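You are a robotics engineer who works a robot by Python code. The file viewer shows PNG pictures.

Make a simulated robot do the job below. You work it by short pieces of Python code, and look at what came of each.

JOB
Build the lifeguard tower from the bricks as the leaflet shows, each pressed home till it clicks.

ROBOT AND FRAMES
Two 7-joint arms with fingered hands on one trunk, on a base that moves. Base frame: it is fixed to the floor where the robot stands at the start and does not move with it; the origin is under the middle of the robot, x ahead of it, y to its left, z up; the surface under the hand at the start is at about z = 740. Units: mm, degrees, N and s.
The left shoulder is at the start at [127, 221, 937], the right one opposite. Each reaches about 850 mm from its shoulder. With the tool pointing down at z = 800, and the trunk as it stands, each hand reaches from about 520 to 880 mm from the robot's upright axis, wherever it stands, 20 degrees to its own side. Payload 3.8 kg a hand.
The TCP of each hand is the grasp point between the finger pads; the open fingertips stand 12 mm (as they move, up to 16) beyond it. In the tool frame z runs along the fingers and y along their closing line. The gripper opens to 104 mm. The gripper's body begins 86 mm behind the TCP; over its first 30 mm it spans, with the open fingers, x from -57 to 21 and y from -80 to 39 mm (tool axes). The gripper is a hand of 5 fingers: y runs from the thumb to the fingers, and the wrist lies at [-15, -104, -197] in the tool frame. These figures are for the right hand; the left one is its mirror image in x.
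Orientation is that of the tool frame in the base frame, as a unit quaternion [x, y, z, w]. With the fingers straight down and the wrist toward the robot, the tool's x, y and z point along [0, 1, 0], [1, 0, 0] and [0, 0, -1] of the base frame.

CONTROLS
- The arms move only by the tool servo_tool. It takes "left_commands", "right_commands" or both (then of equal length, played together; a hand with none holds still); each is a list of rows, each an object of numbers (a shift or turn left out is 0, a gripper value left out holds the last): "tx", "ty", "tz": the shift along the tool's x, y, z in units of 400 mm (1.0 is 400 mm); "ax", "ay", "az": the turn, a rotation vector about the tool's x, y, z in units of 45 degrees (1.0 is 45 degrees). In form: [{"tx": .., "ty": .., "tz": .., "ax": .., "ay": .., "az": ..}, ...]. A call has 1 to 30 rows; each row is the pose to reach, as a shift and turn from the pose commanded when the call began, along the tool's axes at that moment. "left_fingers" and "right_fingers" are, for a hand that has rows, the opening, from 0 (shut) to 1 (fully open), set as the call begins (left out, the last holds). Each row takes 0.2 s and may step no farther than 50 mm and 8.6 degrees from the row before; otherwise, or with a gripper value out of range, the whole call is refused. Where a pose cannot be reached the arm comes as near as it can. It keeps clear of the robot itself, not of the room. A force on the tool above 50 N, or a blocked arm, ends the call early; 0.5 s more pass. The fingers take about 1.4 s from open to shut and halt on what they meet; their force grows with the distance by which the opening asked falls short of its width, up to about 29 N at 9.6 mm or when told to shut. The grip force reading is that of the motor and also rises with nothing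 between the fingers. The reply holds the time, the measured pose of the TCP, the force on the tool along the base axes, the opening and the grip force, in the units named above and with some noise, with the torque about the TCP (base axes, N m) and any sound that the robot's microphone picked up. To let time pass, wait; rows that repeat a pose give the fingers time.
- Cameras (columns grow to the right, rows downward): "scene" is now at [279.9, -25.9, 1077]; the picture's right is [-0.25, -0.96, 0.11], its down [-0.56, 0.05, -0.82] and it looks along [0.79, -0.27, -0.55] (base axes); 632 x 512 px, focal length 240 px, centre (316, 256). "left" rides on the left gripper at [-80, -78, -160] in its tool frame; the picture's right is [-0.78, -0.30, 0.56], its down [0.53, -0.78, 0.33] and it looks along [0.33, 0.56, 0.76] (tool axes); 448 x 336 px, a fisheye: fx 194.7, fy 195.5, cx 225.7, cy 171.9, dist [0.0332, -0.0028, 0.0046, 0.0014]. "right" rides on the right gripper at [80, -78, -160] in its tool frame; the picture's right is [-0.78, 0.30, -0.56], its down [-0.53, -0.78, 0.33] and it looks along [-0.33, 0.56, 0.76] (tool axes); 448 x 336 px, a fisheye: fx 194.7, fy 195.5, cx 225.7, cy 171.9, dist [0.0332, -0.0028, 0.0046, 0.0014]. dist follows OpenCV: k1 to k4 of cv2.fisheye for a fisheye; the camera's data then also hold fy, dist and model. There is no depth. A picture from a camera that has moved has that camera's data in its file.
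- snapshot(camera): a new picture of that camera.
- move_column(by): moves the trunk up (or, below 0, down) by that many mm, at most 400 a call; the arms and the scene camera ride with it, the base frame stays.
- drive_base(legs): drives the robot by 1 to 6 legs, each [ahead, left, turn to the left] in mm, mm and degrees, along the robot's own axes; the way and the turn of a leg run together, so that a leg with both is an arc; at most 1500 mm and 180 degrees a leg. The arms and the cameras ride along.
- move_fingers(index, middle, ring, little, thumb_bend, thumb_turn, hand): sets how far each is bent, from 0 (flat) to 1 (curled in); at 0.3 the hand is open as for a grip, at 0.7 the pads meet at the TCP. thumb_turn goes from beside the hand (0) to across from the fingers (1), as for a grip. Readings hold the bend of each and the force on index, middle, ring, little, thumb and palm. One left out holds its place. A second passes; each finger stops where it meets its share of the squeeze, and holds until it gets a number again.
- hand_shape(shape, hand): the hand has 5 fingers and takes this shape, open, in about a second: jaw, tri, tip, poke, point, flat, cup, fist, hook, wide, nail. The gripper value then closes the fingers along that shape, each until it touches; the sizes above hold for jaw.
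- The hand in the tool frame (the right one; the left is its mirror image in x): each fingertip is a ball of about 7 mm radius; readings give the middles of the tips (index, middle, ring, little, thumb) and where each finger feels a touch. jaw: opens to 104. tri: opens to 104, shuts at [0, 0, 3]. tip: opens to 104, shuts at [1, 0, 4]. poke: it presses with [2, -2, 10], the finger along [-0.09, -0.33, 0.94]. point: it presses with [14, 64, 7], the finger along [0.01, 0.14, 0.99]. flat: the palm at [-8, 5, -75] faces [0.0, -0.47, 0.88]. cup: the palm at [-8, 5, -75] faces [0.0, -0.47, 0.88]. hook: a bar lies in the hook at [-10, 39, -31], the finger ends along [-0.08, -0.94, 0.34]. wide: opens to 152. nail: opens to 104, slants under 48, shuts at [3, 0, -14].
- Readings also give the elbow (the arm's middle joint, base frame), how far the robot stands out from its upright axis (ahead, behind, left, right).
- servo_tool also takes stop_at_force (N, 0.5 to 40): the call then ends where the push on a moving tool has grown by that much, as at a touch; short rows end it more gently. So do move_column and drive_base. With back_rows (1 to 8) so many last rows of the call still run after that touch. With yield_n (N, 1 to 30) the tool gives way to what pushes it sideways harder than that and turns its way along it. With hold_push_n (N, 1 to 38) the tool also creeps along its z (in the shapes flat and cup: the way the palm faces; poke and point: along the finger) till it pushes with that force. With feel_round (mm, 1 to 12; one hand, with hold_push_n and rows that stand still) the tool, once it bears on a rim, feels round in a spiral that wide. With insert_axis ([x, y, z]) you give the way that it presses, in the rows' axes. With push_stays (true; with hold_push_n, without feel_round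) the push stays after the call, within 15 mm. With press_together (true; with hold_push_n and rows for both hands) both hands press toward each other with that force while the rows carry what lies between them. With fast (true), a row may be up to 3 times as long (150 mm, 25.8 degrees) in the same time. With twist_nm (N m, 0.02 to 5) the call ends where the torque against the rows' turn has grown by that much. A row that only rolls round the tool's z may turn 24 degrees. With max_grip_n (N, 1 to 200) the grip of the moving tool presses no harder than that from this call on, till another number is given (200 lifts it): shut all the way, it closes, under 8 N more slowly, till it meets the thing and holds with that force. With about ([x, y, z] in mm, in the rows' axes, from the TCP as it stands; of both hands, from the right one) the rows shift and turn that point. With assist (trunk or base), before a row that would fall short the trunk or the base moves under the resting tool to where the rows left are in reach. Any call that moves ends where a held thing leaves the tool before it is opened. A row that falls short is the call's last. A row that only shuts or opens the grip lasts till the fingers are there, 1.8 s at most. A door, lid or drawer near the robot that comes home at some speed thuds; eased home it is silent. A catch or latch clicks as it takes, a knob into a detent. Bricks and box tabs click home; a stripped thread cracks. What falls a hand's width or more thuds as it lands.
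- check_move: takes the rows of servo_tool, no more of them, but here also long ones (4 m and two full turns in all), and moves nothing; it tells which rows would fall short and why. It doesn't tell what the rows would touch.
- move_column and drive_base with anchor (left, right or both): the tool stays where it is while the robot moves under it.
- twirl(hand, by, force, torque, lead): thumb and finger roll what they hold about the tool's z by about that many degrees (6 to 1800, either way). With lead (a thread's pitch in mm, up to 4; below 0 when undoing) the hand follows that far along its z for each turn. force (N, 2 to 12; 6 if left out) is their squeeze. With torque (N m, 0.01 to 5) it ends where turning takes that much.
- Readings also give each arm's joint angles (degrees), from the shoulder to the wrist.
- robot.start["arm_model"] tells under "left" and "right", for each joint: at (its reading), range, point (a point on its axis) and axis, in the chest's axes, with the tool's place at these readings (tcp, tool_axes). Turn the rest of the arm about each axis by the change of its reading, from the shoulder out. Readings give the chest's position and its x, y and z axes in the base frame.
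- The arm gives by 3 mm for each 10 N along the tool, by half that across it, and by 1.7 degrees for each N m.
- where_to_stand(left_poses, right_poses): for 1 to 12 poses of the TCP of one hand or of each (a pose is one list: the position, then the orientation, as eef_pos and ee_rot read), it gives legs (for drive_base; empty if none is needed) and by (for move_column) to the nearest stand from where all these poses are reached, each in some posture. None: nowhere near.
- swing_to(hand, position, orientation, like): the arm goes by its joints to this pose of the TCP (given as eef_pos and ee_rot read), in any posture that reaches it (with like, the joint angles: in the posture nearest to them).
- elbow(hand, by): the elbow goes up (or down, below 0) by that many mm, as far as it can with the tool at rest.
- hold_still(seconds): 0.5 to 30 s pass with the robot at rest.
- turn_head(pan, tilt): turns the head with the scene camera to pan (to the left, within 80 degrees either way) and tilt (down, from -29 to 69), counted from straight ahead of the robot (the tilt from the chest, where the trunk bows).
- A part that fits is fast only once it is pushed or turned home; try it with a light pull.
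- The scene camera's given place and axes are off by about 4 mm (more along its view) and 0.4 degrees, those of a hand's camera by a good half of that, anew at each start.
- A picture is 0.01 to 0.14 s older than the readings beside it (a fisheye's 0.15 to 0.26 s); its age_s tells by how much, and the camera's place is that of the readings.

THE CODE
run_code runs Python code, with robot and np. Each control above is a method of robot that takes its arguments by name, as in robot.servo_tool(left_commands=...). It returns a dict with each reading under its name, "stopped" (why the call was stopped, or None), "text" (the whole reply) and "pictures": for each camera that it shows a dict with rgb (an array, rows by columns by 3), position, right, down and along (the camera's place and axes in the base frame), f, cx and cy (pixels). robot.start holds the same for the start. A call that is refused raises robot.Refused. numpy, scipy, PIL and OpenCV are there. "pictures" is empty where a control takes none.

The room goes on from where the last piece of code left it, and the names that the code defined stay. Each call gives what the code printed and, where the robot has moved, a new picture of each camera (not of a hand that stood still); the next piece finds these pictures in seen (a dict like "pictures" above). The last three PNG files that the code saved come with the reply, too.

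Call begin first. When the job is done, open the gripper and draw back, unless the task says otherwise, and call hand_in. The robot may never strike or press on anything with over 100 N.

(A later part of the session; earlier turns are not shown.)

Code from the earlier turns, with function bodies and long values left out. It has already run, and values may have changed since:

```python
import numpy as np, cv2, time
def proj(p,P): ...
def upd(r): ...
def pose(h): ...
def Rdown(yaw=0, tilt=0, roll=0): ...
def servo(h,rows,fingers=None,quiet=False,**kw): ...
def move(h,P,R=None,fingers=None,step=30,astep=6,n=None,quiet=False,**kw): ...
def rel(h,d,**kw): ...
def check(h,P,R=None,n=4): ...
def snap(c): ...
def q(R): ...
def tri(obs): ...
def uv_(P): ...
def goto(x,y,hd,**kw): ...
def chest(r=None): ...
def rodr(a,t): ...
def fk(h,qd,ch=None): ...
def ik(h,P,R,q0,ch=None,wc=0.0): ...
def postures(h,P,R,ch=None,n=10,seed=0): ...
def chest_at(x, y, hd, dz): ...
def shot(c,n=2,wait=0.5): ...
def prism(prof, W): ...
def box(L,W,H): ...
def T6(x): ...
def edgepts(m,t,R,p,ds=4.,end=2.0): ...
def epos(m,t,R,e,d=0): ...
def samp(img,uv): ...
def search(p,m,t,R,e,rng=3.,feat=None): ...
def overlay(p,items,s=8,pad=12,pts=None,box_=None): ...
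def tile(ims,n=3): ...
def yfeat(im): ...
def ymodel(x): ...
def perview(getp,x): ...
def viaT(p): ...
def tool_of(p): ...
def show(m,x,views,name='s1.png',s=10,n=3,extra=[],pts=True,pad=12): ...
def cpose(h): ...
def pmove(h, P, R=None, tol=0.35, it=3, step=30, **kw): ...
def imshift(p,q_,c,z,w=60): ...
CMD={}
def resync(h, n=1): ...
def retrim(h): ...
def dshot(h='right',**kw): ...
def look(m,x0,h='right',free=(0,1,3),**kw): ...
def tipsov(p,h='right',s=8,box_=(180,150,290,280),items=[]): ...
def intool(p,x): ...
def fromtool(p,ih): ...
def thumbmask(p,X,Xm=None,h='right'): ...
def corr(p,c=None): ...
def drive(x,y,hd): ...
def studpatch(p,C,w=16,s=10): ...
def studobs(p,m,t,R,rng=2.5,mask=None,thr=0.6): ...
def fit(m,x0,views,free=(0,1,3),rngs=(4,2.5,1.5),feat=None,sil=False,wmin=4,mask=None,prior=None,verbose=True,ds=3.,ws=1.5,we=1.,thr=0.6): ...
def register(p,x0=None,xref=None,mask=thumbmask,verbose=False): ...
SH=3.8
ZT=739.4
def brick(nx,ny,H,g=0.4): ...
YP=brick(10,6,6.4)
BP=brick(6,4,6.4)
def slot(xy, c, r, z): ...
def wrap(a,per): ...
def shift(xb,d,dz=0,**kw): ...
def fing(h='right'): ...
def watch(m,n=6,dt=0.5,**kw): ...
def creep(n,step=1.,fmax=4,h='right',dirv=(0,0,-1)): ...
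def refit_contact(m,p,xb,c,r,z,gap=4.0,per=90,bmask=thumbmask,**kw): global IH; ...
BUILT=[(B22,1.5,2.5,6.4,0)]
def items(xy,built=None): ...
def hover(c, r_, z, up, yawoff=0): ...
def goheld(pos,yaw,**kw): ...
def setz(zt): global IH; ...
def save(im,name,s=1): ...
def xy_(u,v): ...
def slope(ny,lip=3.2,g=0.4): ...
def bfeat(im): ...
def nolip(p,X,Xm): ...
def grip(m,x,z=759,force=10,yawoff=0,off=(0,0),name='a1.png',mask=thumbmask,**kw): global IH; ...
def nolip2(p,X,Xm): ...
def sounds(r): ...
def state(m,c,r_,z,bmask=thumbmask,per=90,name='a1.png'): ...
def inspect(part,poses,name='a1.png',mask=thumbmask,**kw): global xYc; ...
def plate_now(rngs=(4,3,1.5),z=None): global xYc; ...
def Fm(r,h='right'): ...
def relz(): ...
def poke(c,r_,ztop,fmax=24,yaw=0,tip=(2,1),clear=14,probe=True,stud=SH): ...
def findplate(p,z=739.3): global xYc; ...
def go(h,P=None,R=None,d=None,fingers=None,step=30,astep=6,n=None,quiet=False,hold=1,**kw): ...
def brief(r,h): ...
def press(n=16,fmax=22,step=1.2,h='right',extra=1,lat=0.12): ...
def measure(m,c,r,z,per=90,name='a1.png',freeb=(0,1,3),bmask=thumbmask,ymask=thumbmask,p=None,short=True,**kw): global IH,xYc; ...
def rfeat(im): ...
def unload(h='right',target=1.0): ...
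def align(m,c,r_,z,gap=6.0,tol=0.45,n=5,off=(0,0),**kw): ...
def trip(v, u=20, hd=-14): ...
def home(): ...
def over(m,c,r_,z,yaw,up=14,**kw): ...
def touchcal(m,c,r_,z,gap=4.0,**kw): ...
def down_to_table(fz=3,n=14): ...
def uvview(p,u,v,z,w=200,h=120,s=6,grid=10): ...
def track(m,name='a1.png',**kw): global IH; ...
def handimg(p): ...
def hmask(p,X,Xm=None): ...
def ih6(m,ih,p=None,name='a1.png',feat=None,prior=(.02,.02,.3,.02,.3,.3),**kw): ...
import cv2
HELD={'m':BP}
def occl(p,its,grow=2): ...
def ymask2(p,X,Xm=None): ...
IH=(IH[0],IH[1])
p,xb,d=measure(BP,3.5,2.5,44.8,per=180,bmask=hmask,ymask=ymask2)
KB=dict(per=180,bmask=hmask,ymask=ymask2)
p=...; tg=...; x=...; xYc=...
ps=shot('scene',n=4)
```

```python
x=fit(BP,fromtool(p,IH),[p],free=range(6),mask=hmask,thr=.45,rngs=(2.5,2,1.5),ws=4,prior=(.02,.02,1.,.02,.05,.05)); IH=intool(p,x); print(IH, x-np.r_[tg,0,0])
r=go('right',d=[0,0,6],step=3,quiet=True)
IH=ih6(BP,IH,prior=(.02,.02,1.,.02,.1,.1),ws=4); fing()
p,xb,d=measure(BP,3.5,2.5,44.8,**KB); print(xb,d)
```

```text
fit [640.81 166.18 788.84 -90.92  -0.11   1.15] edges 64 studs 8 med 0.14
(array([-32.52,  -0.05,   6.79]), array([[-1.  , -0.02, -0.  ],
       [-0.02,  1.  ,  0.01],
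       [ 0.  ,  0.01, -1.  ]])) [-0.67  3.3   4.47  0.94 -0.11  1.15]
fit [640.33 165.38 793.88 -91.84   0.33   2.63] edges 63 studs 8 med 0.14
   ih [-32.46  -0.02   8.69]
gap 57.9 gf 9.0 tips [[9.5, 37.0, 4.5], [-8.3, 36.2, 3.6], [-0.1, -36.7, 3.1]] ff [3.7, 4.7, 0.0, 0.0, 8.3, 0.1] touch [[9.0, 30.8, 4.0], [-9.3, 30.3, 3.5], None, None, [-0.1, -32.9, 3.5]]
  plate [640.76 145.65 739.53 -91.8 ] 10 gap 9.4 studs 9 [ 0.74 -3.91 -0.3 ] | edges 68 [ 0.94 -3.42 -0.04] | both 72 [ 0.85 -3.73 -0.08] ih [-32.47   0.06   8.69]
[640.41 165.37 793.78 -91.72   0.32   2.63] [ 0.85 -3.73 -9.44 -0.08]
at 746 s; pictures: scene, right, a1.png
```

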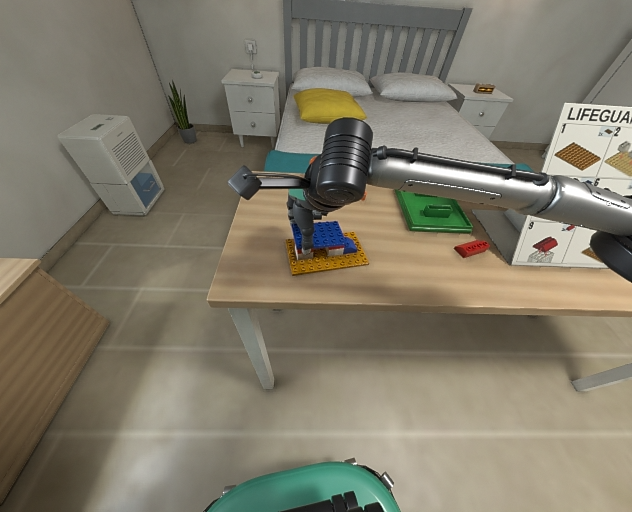

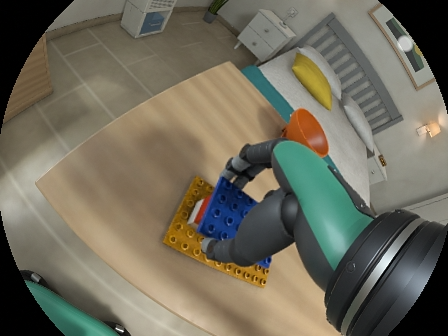

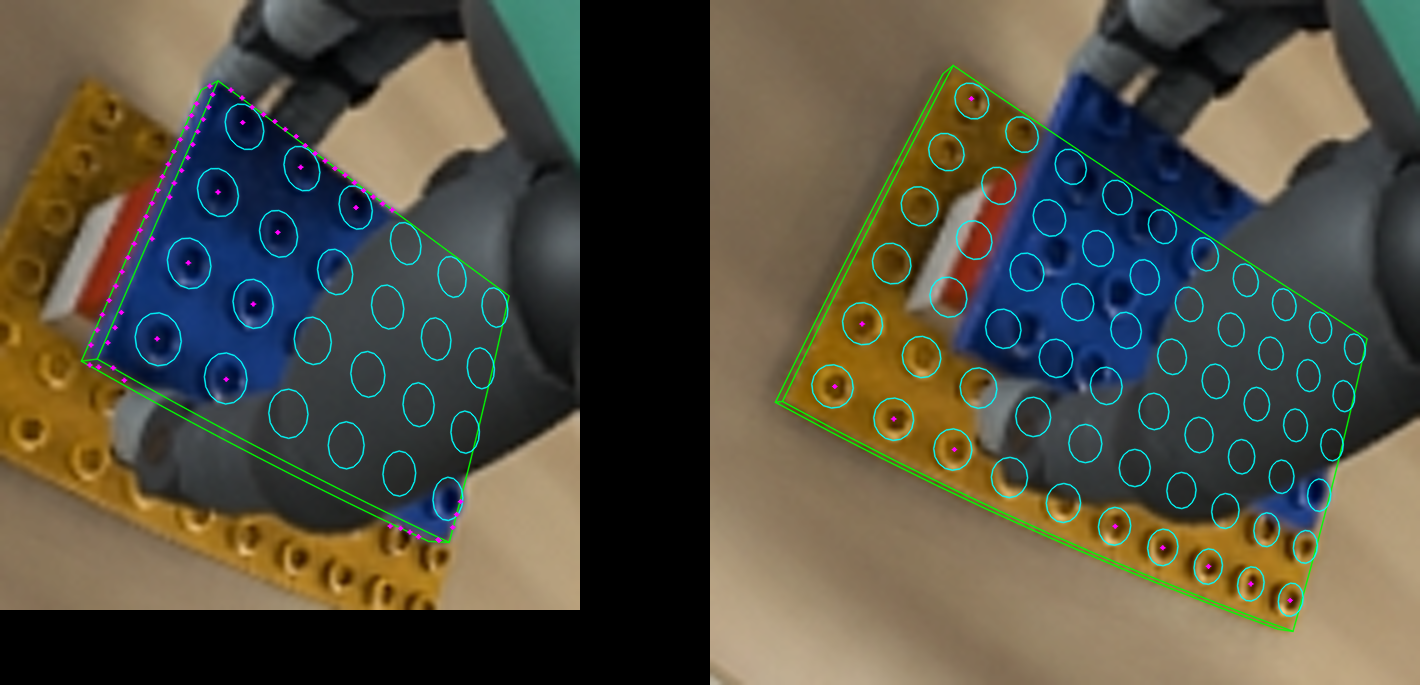

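```python
def level(m,xb,keep=(0,0),**kw):
    t,R=T6(xb); t2,R2=T6(np.r_[xb[:4],keep]); D=R2@R.T; P,Rh=CMD['right']
    return go('right',t+D@(P-t),D@Rh,quiet=True,**kw)
level(BP,xb,keep=(0,.3),n=3)
p=shot('right',n=4); IH=ih6(BP,IH,p=p,prior=(.02,.02,1.,.02,.1,.1),ws=4); fing()
z0=IH[0][2]; setz(z0-0.7); print(IH[0])
p,xb,d=align(BP,3.5,2.5,44.8,gap=7,**KB); print(xb,d)
```

```text
fit [640.36 165.76 794.41 -91.44  -0.02  -0.86] edges 60 studs 8 med 0.07
   ih [-32.58   0.08   7.91]
gap 58.3 gf 9.0 tips [[9.5, 37.0, 4.5], [-8.3, 36.2, 3.6], [-0.1, -36.7, 3.1]] ff [3.7, 5.4, 0.0, 0.0, 9.0, 0.1] touch [[8.9, 32.3, 3.9], [-8.1, 31.2, 4.0], None, None, [0.4, -31.4, 3.8]]
[-32.06  -0.27   7.21]
  plate [641.64 147.02 738.74 -91.88] 8 gap 11.6 studs 9 [ 2.04 -3.28 -0.68] | edges 67 [ 2.35 -2.75 -0.2 ] | both 70 [ 2.25 -3.15 -0.36] ih [-32.22  -0.29   7.21]
  plate [641.84 146.59 740.32 -91.81] 12 gap 5.1 studs 9 [-1.49  0.11 -1.65] | edges 70 [-1.13  0.67 -1.22] | both 72 [-1.36  0.27 -1.4 ] ih [-32.9    0.47   7.22]
  plate [641.66 146.98 740.23 -91.93] 10 gap 7.2 studs 10 [ 1.03 -0.97  0.64] | edges 70 [ 1.12 -0.38  0.85] | both 74 [ 1.09 -0.83  0.8 ] ih [-32.24  -0.25   7.21]
  plate [641.89 146.25 739.06 -91.88] 12 gap 7.4 studs 10 [ 0.75 -0.32  0.17] | edges 67 [0.88 0.2  0.5 ] | both 72 [ 0.86 -0.19  0.39] ih [-32.25  -0.3    7.21]
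  plate [641.89 146.61 739.5  -91.81] 11 gap 7.7 studs 9 [-0.84  0.51 -0.31] | edges 68 [-0.33  0.9   0.4 ] | both 73 [-0.48  0.64  0.24] ih [-32.44  -0.14   7.21]
[642.88 161.96 791.96 -92.05  -0.11  -0.81] [-0.48  0.64 -7.66  0.24]
at 757 s; pictures: scene, right, a1.png
```

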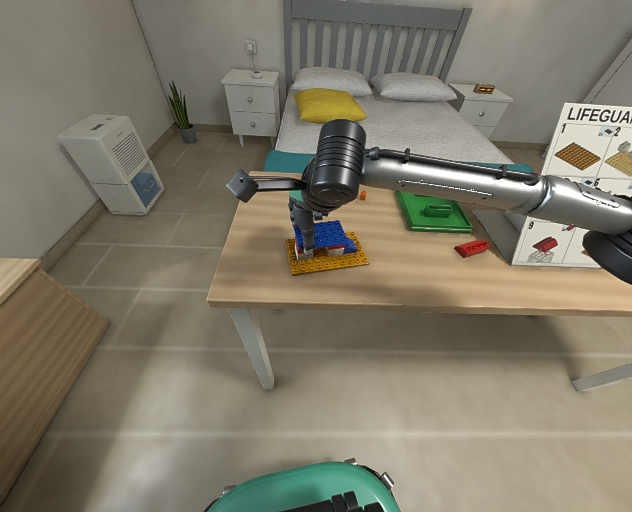

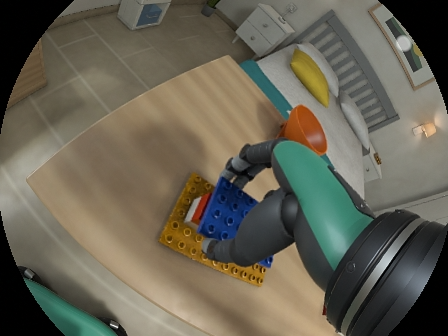

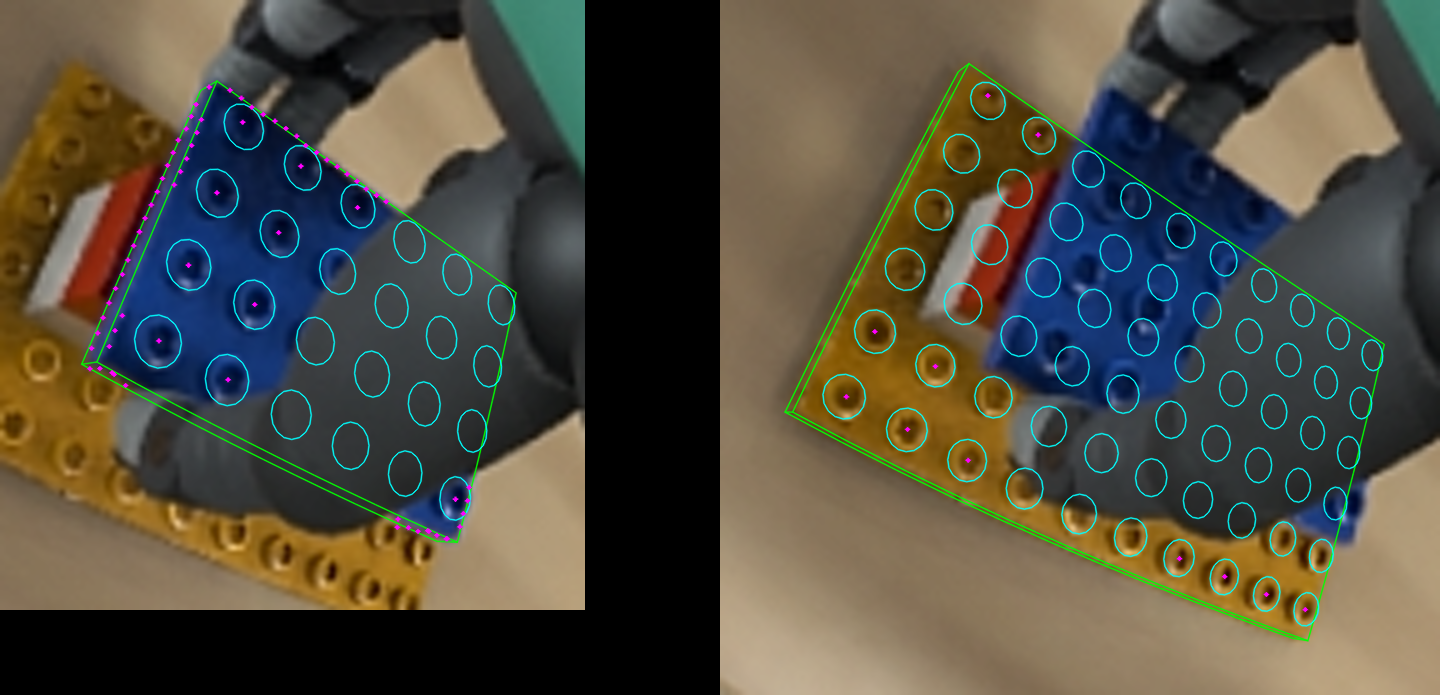

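```python
go('right',d=[-0.3,0.4,-2],n=2,quiet=True)
p,xb,d=measure(BP,3.5,2.5,44.8,**KB)
r=creep(9,step=0.8,fmax=3)
def state6(m,c,r_,z,per=180,ws=4,name='a1.png',bmask=hmask,**kw):
    global xYc
    p=shot('right',n=3)
    x0=np.array(xYc);x0[2]=739.3; xYc=fit(YP,x0,[p],free=(0,1,2,3),we=0,rngs=(4,2,1.5),mask=ymask2,thr=.7); tg=slot(xYc,c,r_,z)
    imY=overlay(p,[(YP,*T6(xYc))],s=5,pts=fit.D[0][2])
    for lab,k in (('studs',dict(we=0)),('edges',dict(ws=0)),('both',dict(ws=ws))):
        x=fit(m,fromtool(p,IH),[p],free=range(6),mask=bmask,thr=.45,rngs=(2.5,2,1.5),verbose=False,prior=(.02,.02,.05,.02,.05,.05),**k,**kw)
        t,R=T6(x); ends=[(t+R@[s*32,0,0]) for s in(-1,1)]
        print('  ',lab,x[:3]-tg[:3],'yaw %.1f'%wrap(x[3]-tg[3],per),x[4:],'ih',intool(p,x)[0],'end gaps',[round(float(e[2]-tg[2]),1) for e in ends])
    save(tile([overlay(p,[(m,*T6(x))],s=7,pad=15,pts=fit.D[0][2]),imY],2),name)
    return p,x
p,x=state6(BP,3.5,2.5,44.8)
```

```text
plate [641.48 146.03 739.52 -91.85] 9 gap 4.8 studs 9 [-0.48 -0.01 -0.37] | edges 63 [-0.1   0.53  0.16] | both 73 [-0.12  0.13  0.18] ih [-32.45  -0.12   7.21]
  z 796.1 meas 794.1 F [-0.09  0.    0.02] M [-0.02, -0.01, 0.03] gap 58.1 []
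  z 795.3 meas 793.1 F [ 0.25 -0.2   1.33] M [0.07, 0.03, 0.02] gap 58.1 []
  z 794.5 meas 793.0 F [-0.35 -0.3   0.95] M [0.0, 0.01, 0.03] gap 58.1 []
  z 793.7 meas 793.0 F [-0.21 -0.68  0.95] M [-0.03, -0.03, 0.04] gap 58.5 []
  z 792.9 meas 792.6 F [-0.25 -0.44  2.58] M [0.02, 0.01, 0.05] gap 58.5 []
  z 792.1 meas 792.7 F [-0.2   0.33  2.98] M [-0.03, -0.01, -0.01] gap 58.1 []
  z 791.3 meas 792.6 F [0.22 1.3  3.25] M [0.02, 0.02, -0.01] gap 58.1 []
fit [642.29 148.09 739.23 -91.69   0.     0.  ] edges 0 studs 12 med 0.07
   studs [-0.26  0.19  4.06] yaw -0.0 [-0.69 -0.15] ih [-31.18  -0.64   5.59] end gaps [4.0, 4.1]
   edges [ 0.26 -0.98  2.92] yaw -0.0 [-1.34  0.17] ih [-32.32  -0.11   6.75] end gaps [3.0, 2.8]
   both [ 0.33 -0.95  2.82] yaw -0.2 [-0.56 -0.86] ih [-32.29  -0.03   6.85] end gaps [2.3, 3.3]
at 764 s; pictures: scene, right, a1.png
```

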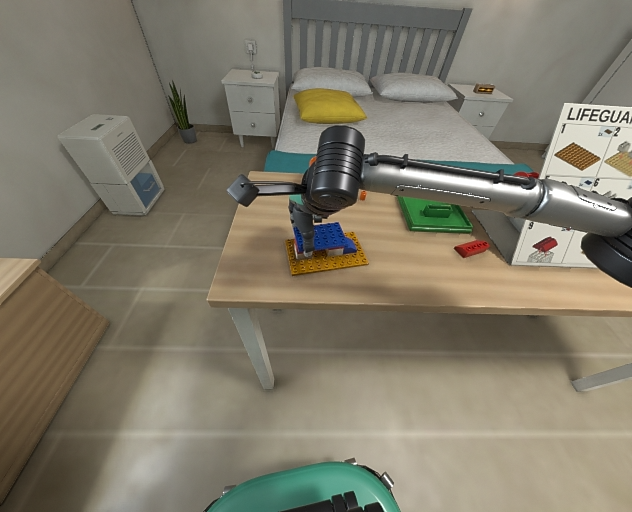

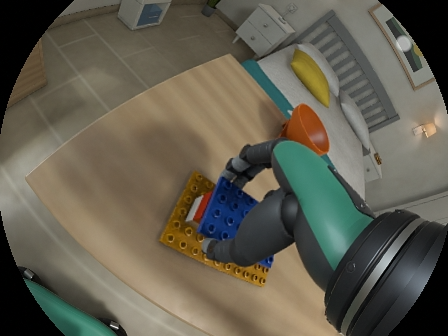

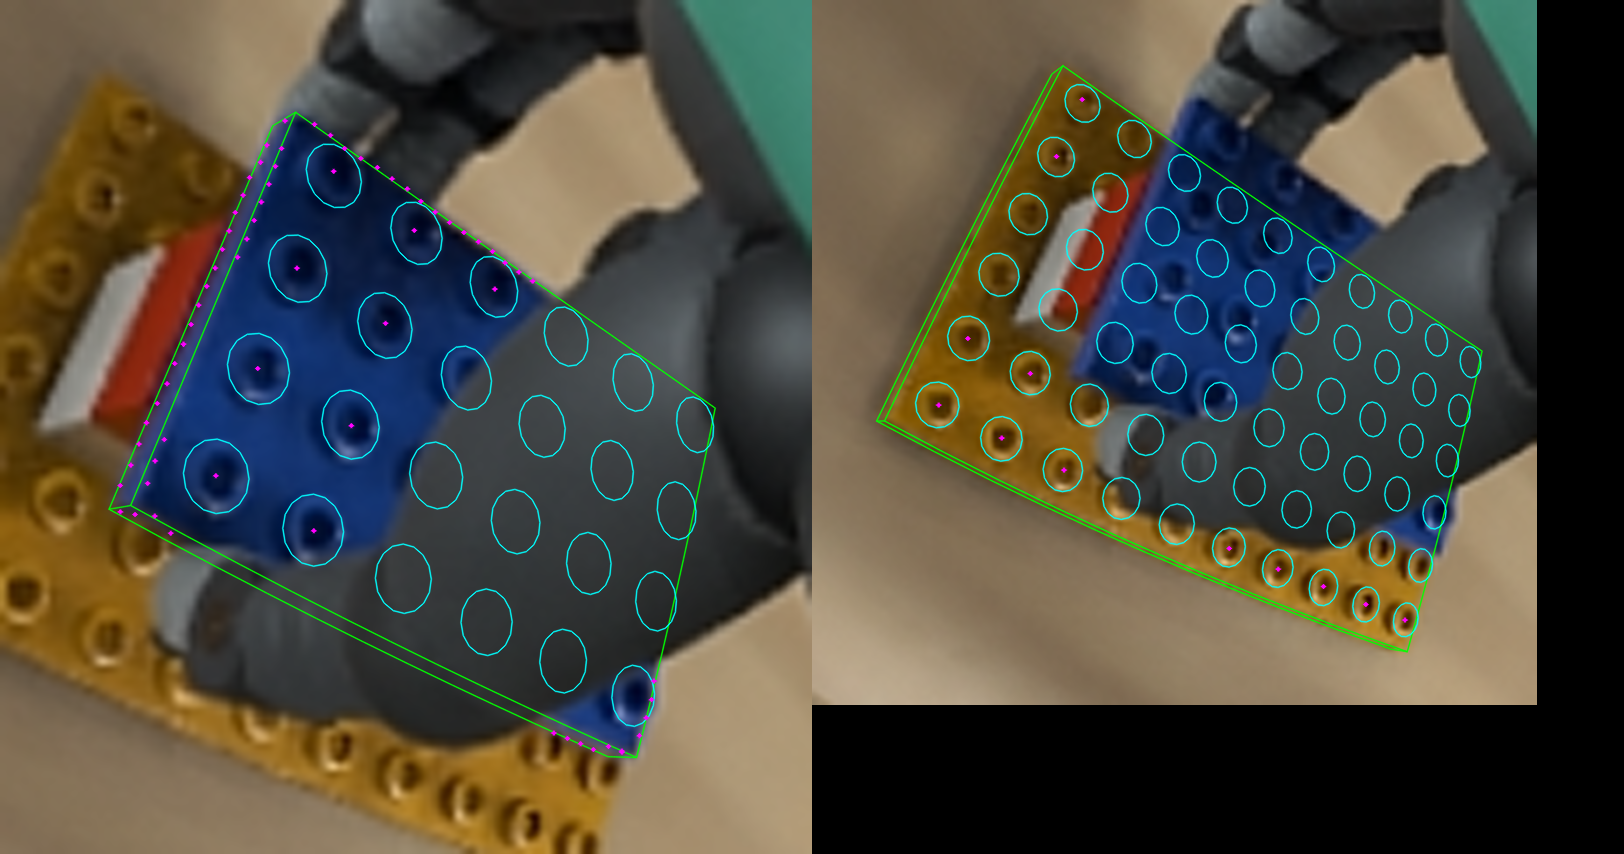

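```python
press(n=5,fmax=6.5,step=1.0); fing()
p,x=state6(BP,3.5,2.5,44.8); print('tcp rel',tool_of(p)[0]-slot(xYc,3.5,2.5,44.8)[:3])
```

```text
z 790.3 meas 792.4 F [-0.03  0.71  4.71] M [-0.01, -0.02, -0.02] gap 58.1 []
  z 789.3 meas 792.2 F [-0.04  1.31  5.93] M [0.01, -0.02, 0.02] gap 58.1 []
  z 788.3 meas 792.4 F [-0.15  0.85  7.36] M [0.03, 0.01, 0.0] gap 58.1 []
gap 58.1 gf 9.2 tips [[8.3, 37.0, 3.9], [-8.0, 36.7, 3.9], [-0.4, -37.0, 3.0]] ff [3.7, 4.8, 0.1, 0.0, 8.8, 0.0] touch [[9.0, 31.7, 3.8], [-7.6, 31.1, 3.9], None, None, [0.1, -32.5, 3.1]]
fit [641.27 146.97 739.87 -91.6    0.     0.  ] edges 0 studs 11 med 0.08
   studs [-0.22 -0.14  3.32] yaw -0.1 [-1.48 -0.46] ih [-31.35  -0.67   4.94] end gaps [3.1, 3.6]
   edges [ 0.28 -1.08  2.74] yaw -0.1 [-1.5  -0.03] ih [-32.28  -0.15   5.53] end gaps [2.7, 2.8]
   both [ 0.1  -0.54  2.93] yaw -0.1 [-1.11 -0.68] ih [-31.75  -0.33   5.33] end gaps [2.5, 3.3]
tcp rel [ 0.74 31.3   7.65]
at 766 s; pictures: scene, a1.png
```

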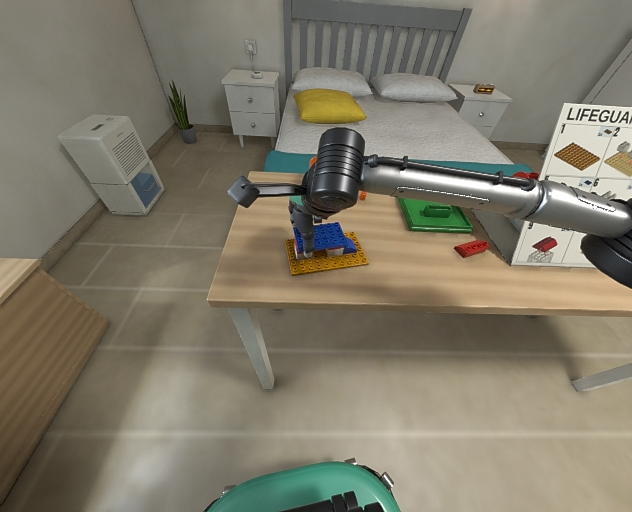

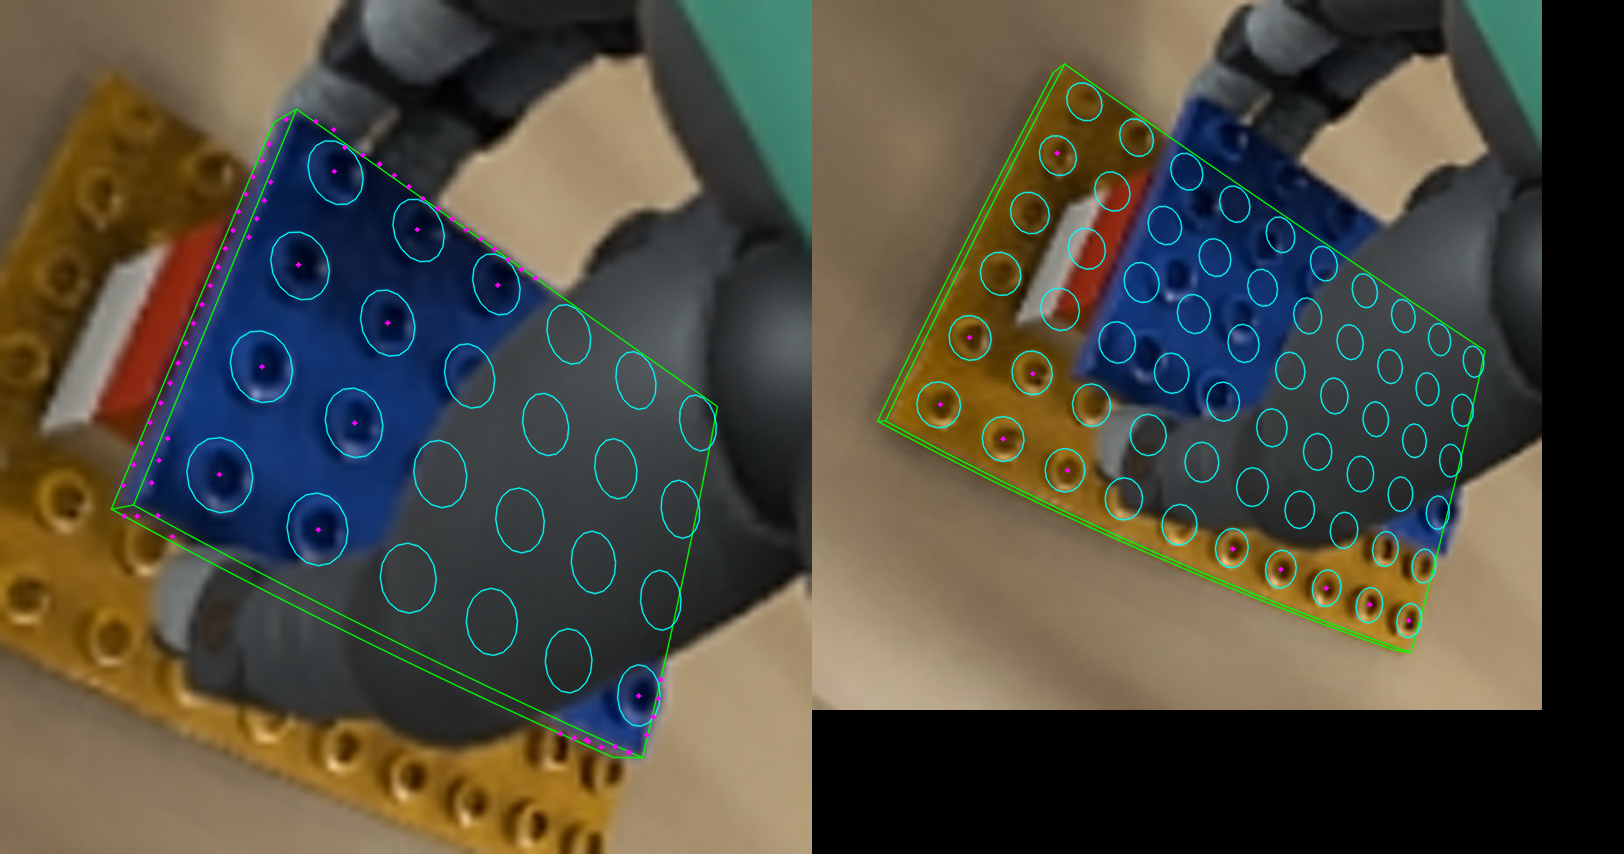

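```python
unload(target=1.5)
r=go('right',fingers=0.66,hold=4,quiet=True); fing()
r=go('right',fingers=0.85,hold=3,quiet=True); fing()
r=go('right',d=[0,0,30],step=8)
HELD['m']=None
Pc=slot(xYc,3.5,2.5,44.8)[:3]; print(Pc)
poses=[(Pc+[5,-20,40],Rdown(0)),(Pc+[25,-10,40],Rdown(50)),(Pc+[-10,-20,40],Rdown(-50))]
for P,R in poses: print(check('right',P,R).split('\n')[0])
```

```text
unloaded [ 0.47  0.32 -0.1 ] []
gap 68.9 gf 0.1 tips [[9.1, 41.7, 4.1], [-8.9, 40.9, 4.4], [0.0, -43.5, 3.6]] ff [0.1, 0.0, 0.0, 0.0, 0.0, 0.1] touch None
gap 88.2 gf 0.0 tips [[8.6, 50.5, 3.5], [-9.4, 51.2, 4.7], [-1.4, -52.1, 3.6]] ff [0.1, 0.0, 0.0, 0.0, 0.0, 0.0] touch None
t=772.6 right P [643.1 195.2 823.5] yaw -0.7 z [-0.01 -0.02 -1.  ] F [0.2, -0.7, 0.3] gap 88.2 gf 0.0 | stop: None []
[641.72 162.96 784.67]
every row is in reach
every row is in reach
every row is in reach
at 773 s; pictures: scene, right
```

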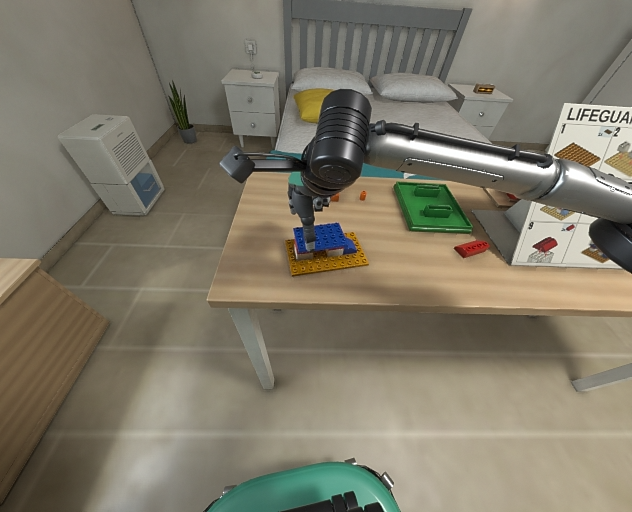

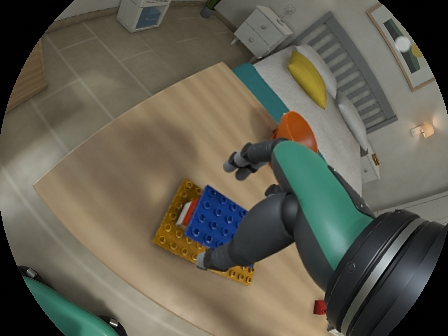

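```python
def multi(poses,dz=0):
    global xYc
    vs=[]
    for P,R in poses:
        r=go('right',P,R,quiet=True); pp=dshot(n=3)
        x0=np.array(xYc);x0[2]=739.3
        xx=fit(YP,x0,[pp],free=(0,1,2,3),we=0,rngs=(6,4,3,1.5),mask=ymask2,thr=.7)
        if not vs: xYc=xx
        o=dict(pp);o['position']=pp['position']-(xx[:3]-xYc[:3]); vs.append(o)
    return vs
def judge(part,vs,name='a1.png',mask=hmask,L=32,ax=0,**kw):
    m,c,r_,z,a=part; tg=slot(xYc,c,r_,z)+[0,0,0,a]
    for lab,k in (('studs',dict(we=0,free=range(6))),('edges',dict(ws=0,free=range(6))),('all',dict(ws=3,free=range(6)))):
        x=fit(m,tg,vs,mask=mask,thr=.45,rngs=(3,2,1.5),verbose=False,**k,**kw); t,R=T6(x); e=np.eye(3)[ax]*L
        print('  ',lab,'off',x[:4]-tg,x[4:],sum(len(d[2]) for d in fit.D),'end gaps',[round(float((t+R@(s*e))[2]-tg[2]),1) for s in(-1,1)])
    save(tile([overlay(v,[(m,*T6(x))],s=int(min(10,800/(np.ptp(m['V'],axis=0).max()*1.1+30))),pad=20,pts=fit.D[i][2]) for i,v in enumerate(vs)],min(3,len(vs))),name); return x
partB=(BP,3.5,2.5,44.8,0); BUILT.append(partB)
VIEWS=lambda Pc:[(Pc+[10,10,45],Rdown(0)),(Pc+[-45,-70,40],Rdown(0)),(Pc+[60,-150,45],Rdown(0))]
for P,R in VIEWS(Pc): print(check('right',P,R).split('\n')[0])
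vs=multi(VIEWS(Pc)); x=judge(partB,vs)
```

```text
every row is in reach
every row is in reach
every row is in reach
fit [640.14 145.66 740.7  -91.78   0.     0.  ] edges 0 studs 8 med 0.07
fit [639.82 147.18 742.11 -91.7    0.     0.  ] edges 0 studs 13 med 0.05
fit [639.12 146.16 743.7  -91.74   0.     0.  ] edges 0 studs 16 med 0.05
   studs off [ 0.28 -0.16  2.88 -0.05] [-0.9  -0.58] 65 end gaps [2.6, 3.2]
   edges off [ 0.55  0.05  0.9  -0.51] [ 2.96 -0.48] 321 end gaps [0.6, 1.2]
   all off [ 0.3  -0.17  2.85 -0.03] [-0.97 -0.58] 366 end gaps [2.5, 3.2]
at 778 s; pictures: scene, right, a1.png
```

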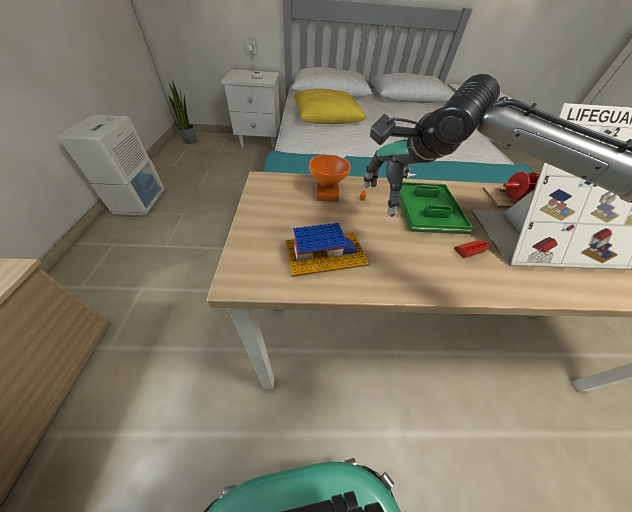

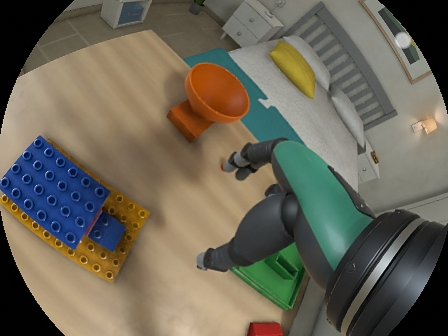

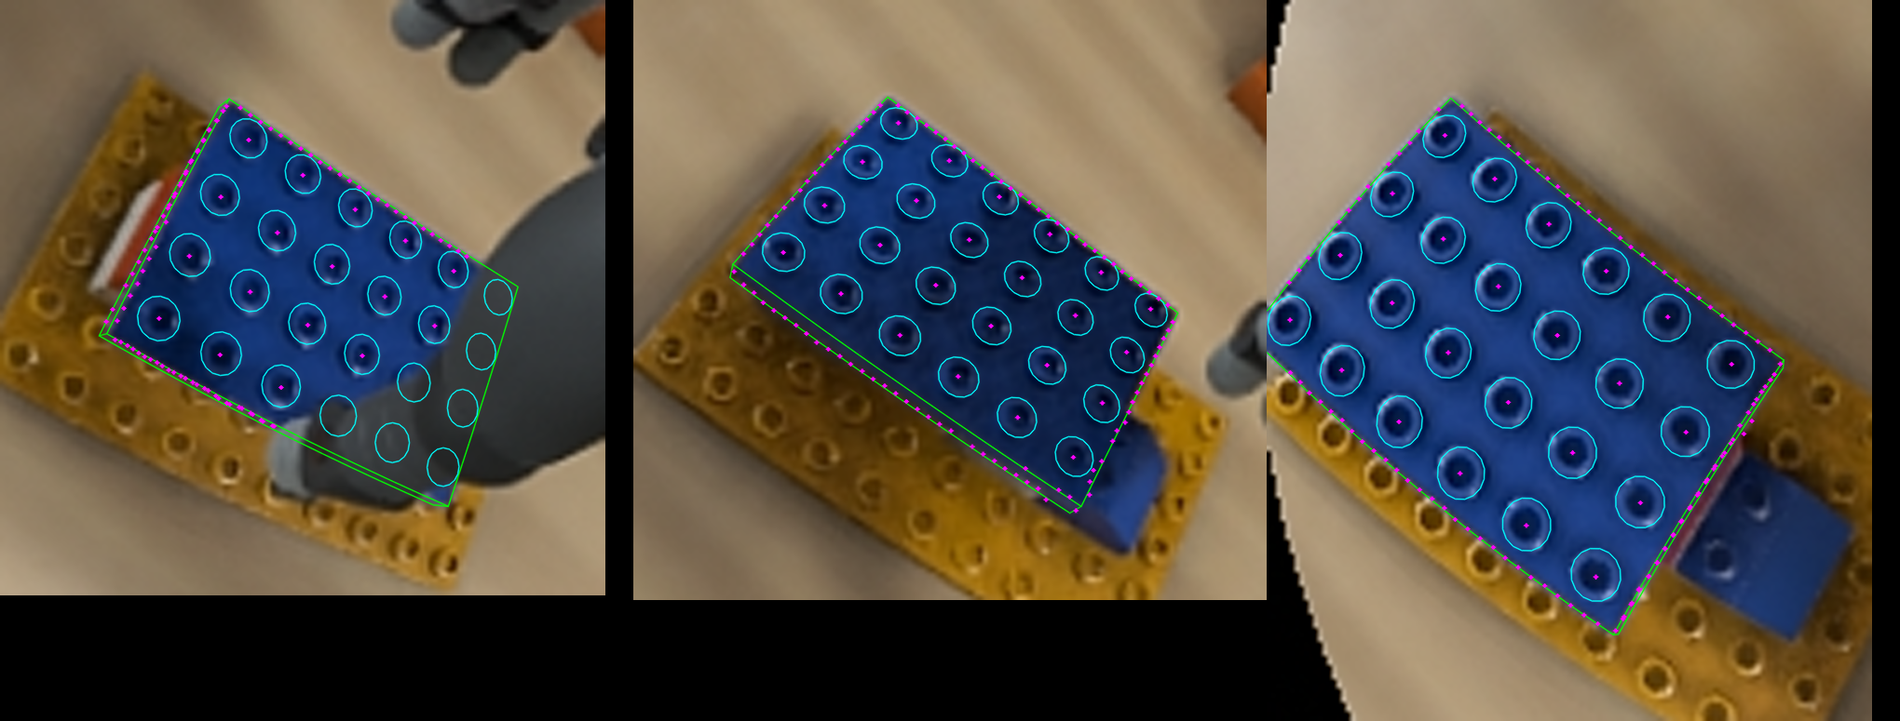

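```python
r=go('right',Pc+[0,-20,60],Rdown(0),quiet=True)
upd(robot.hand_shape(shape='poke',hand='right')); fing()
p=shot('right'); x0=np.array(xYc);x0[2]=739.3; xYc=fit(YP,x0,[p],free=(0,1,2,3),we=0,rngs=(4,3,1.5),mask=ymask2,thr=.7)
snd=poke(5.5,2.5,51.2+1,fmax=20,probe=False)
```

```text
gap 0.0 gf 0.0 tips [[1.6, 3.3, 2.7], [-9.0, -4.3, -41.1], [12.1, 0.2, -38.2]] ff [0.0, 0.0, 0.0, 0.0, 0.1, 0.0] touch None
fit [639.87 147.56 739.78 -91.71   0.     0.  ] edges 0 studs 13 med 0.06
poke 5.5 2.5 log [0.3, -0.0, 0.5, 0.4, 1.5, 3.4, 1.3, 2.8, 4.7, 7.4, 9.4, 9.7, 12.4, 14.8, 17.8, 20.4] F [ 3.2  -3.31 20.41] []
at 803 s; pictures: scene, right
```

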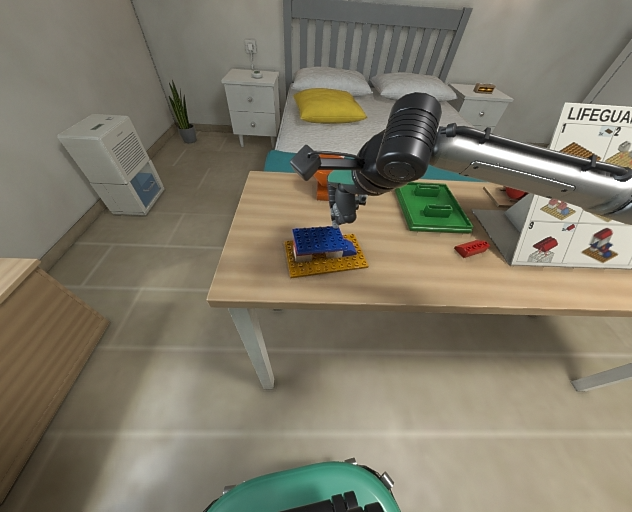

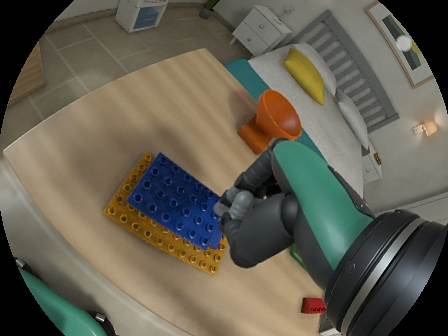

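```python
r=go('right',d=[0,0,25],quiet=True)
p=shot('right'); findplate(p); Pc=slot(xYc,3.5,2.5,44.8)[:3]
vs=multi(VIEWS(Pc)); x=judge(partB,vs)
```

```text
fit [635.58 150.86 739.59 -92.37   0.     0.  ] edges 0 studs 12 med 0.07
   outline-studs [ 0.41 -0.24 -0.29  0.15]
fit [637.51 148.9  741.9  -92.3    0.     0.  ] edges 0 studs 13 med 0.05
fit [636.6  148.32 739.69 -92.58   0.     0.  ] edges 0 studs 9 med 0.05
fit [633.4  149.22 740.   -92.41   0.     0.  ] edges 0 studs 19 med 0.06
   studs off [ 0.23 -0.13  1.64 -0.11] [-0.23  2.74] 62 end gaps [3.2, 0.1]
   edges off [ 0.49 -0.07  1.23 -0.19] [-0.43  2.42] 346 end gaps [2.6, -0.1]
   all off [ 0.27 -0.14  1.57 -0.09] [-0.27  2.7 ] 405 end gaps [3.1, 0.1]
at 810 s; pictures: scene, right, a1.png
```

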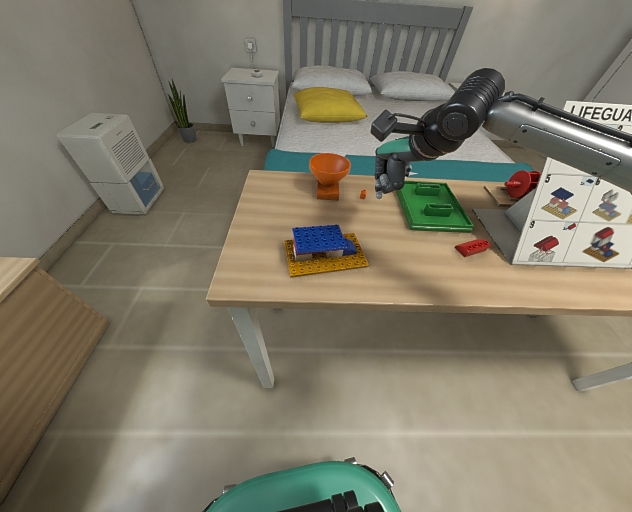

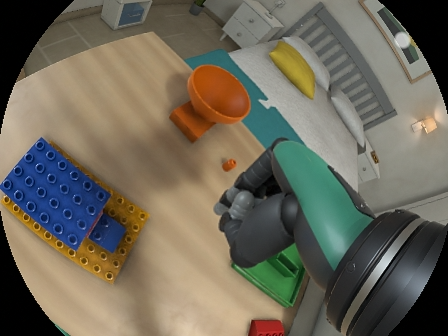

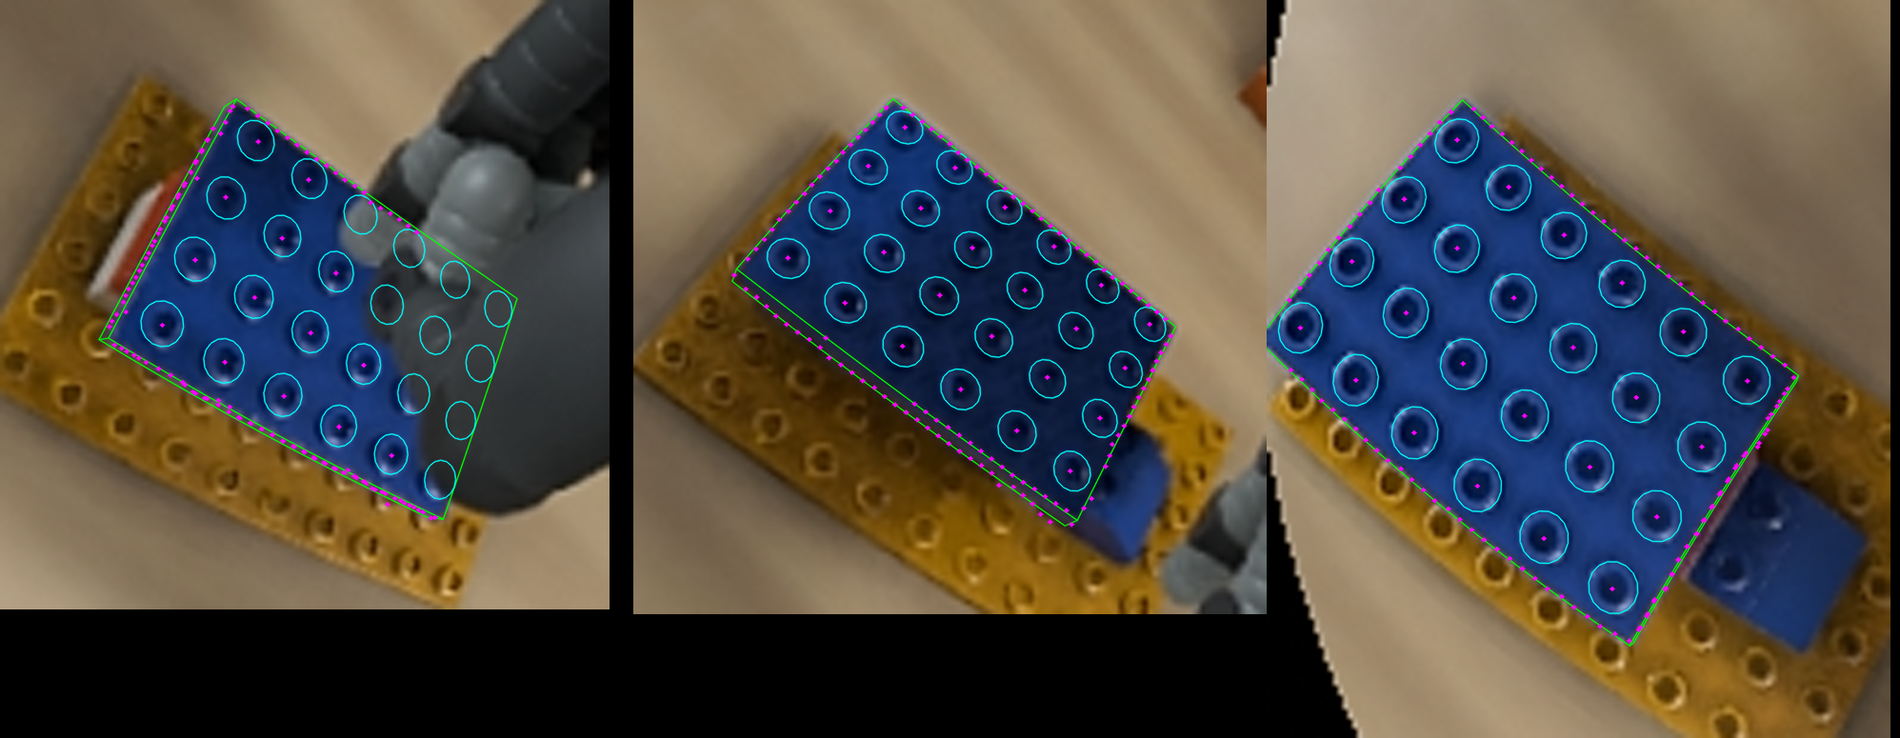

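```python
def poke2(c,r_,ztop,fmax=24,yaw=0,tip=(2,2),clear=14,stud=SH,lat=0.16,stopclick=True,ff=(0.1,-0.08)):
    R=Rdown(yaw); X=slot(xYc,c,r_,ztop)[:3]; X[2]=ZT+ztop; P=X-R@[tip[0],tip[1],0]+[0,0,stud+10]
    z0=CMD['right'][0][2]
    if z0<P[2]+clear: go('right',d=[0,0,P[2]+clear-z0],quiet=True)
    go('right',np.r_[P[:2],max(CMD['right'][0][2],P[2]+clear)],R,quiet=True); go('right',P+[0,0,4],step=8,quiet=True)
    snd=[];log=[];F=np.zeros(3);after=0;path=[CMD['right'][0].copy()]
    for i in range(40):
        st=1.2 if F[2]<3 else 2.0
        l=np.where(np.abs(F[:2])>0.7,F[:2],0)*lat+(np.array(ff)*st if F[2]>3 else 0)
        r=go('right',d=[l[0],l[1],-st],quiet=True,hold=2); F=Fm(r); sd=sounds(r); snd+=sd; log.append((round(float(F[2]),1),)+tuple(sd)); path.append(CMD['right'][0].copy())
        if any('click' in s_ for s_ in snd): after+=1
        if F[2]>fmax or r['stopped'] or np.hypot(F[0],F[1])>0.6*abs(F[2])+5 or (stopclick and after>1): break
    print('poke',c,r_,'log',[l if len(l)>1 else l[0] for l in log],'F',F,'moved',path[-1]-path[0],'z',pose('right')[0][2]-ZT-ztop)
    for q in path[::-1][2::2]: go('right',q,quiet=True,hold=0)
    go('right',np.r_[path[0][:2],P[2]+clear],step=8,quiet=True)
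    return snd
r=go('right',Pc+[0,20,50],Rdown(0),quiet=True)
p=shot('right'); x0=np.array(xYc);x0[2]=739.3; xYc=fit(YP,x0,[p],free=(0,1,2,3),we=0,rngs=(4,3,1.5),mask=ymask2,thr=.7)
snd=poke2(1.5,2.5,51.2+3,fmax=24)
```

```text
fit [635.68 150.66 740.08 -92.44   0.     0.  ] edges 0 studs 13 med 0.07
poke 1.5 2.5 log [0.2, -0.5, 0.5, 1.1, 3.2, 4.9, 6.3, 7.7, 9.3, 14.3, 15.9, 17.5, 19.9, 20.9, 20.7, 22.8, 26.1] F [ 3.8  -2.03 26.09] moved [  4.68  -2.64 -30.  ] z 1.7999999999999972
at 836 s; pictures: scene, right
```

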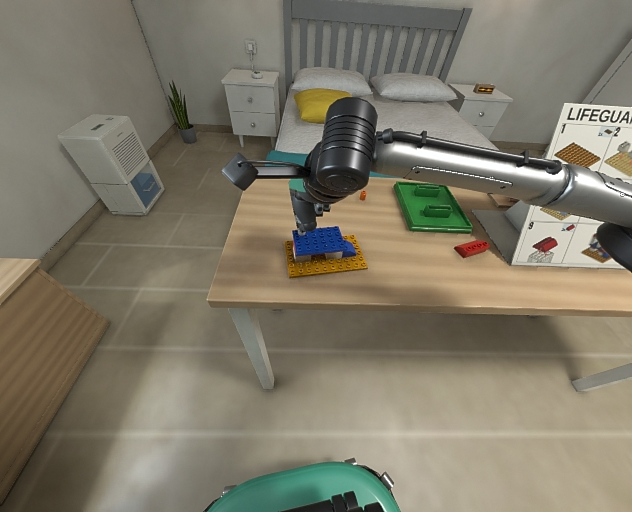

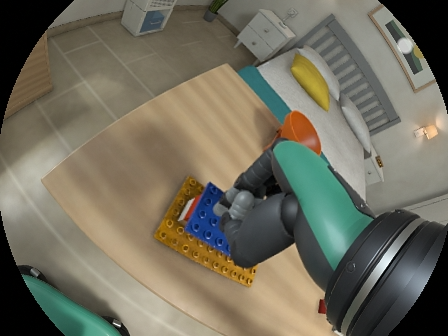

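```python
r=go('right',d=[0,0,25],quiet=True); fing()
p=shot('right'); findplate(p); Pc=slot(xYc,3.5,2.5,44.8)[:3]
vs=multi(VIEWS(Pc)); x=judge(partB,vs)
```

```text
gap 0.0 gf 0.0 tips [[1.9, 0.6, 2.6], [-8.9, -4.0, -46.7], [5.9, -2.9, -40.6]] ff [0.0, 0.0, 0.0, 0.1, 0.0, 0.0] touch None
fit [635.4  152.17 740.74 -93.83   0.     0.  ] edges 0 studs 14 med 0.08
   outline-studs [ 0.33 -1.11 -1.44 -0.18]
fit [634.64 149.84 739.46 -93.89   0.     0.  ] edges 0 studs 10 med 0.06
fit [634.43 147.91 739.77 -93.83   0.     0.  ] edges 0 studs 11 med 0.11
fit [633.48 148.31 739.95 -93.77   0.     0.  ] edges 0 studs 13 med 0.08
   studs off [ 0.12 -0.12 -0.28  0.12] [-0.25  0.04] 63 end gaps [-0.3, -0.3]
   edges off [ 0.32 -0.24 -0.41  0.03] [-0.8  -0.04] 342 end gaps [-0.4, -0.4]
   all off [ 0.15 -0.15 -0.31  0.11] [-0.28 -0.03] 402 end gaps [-0.3, -0.3]
at 842 s; pictures: scene, right, a1.png
```

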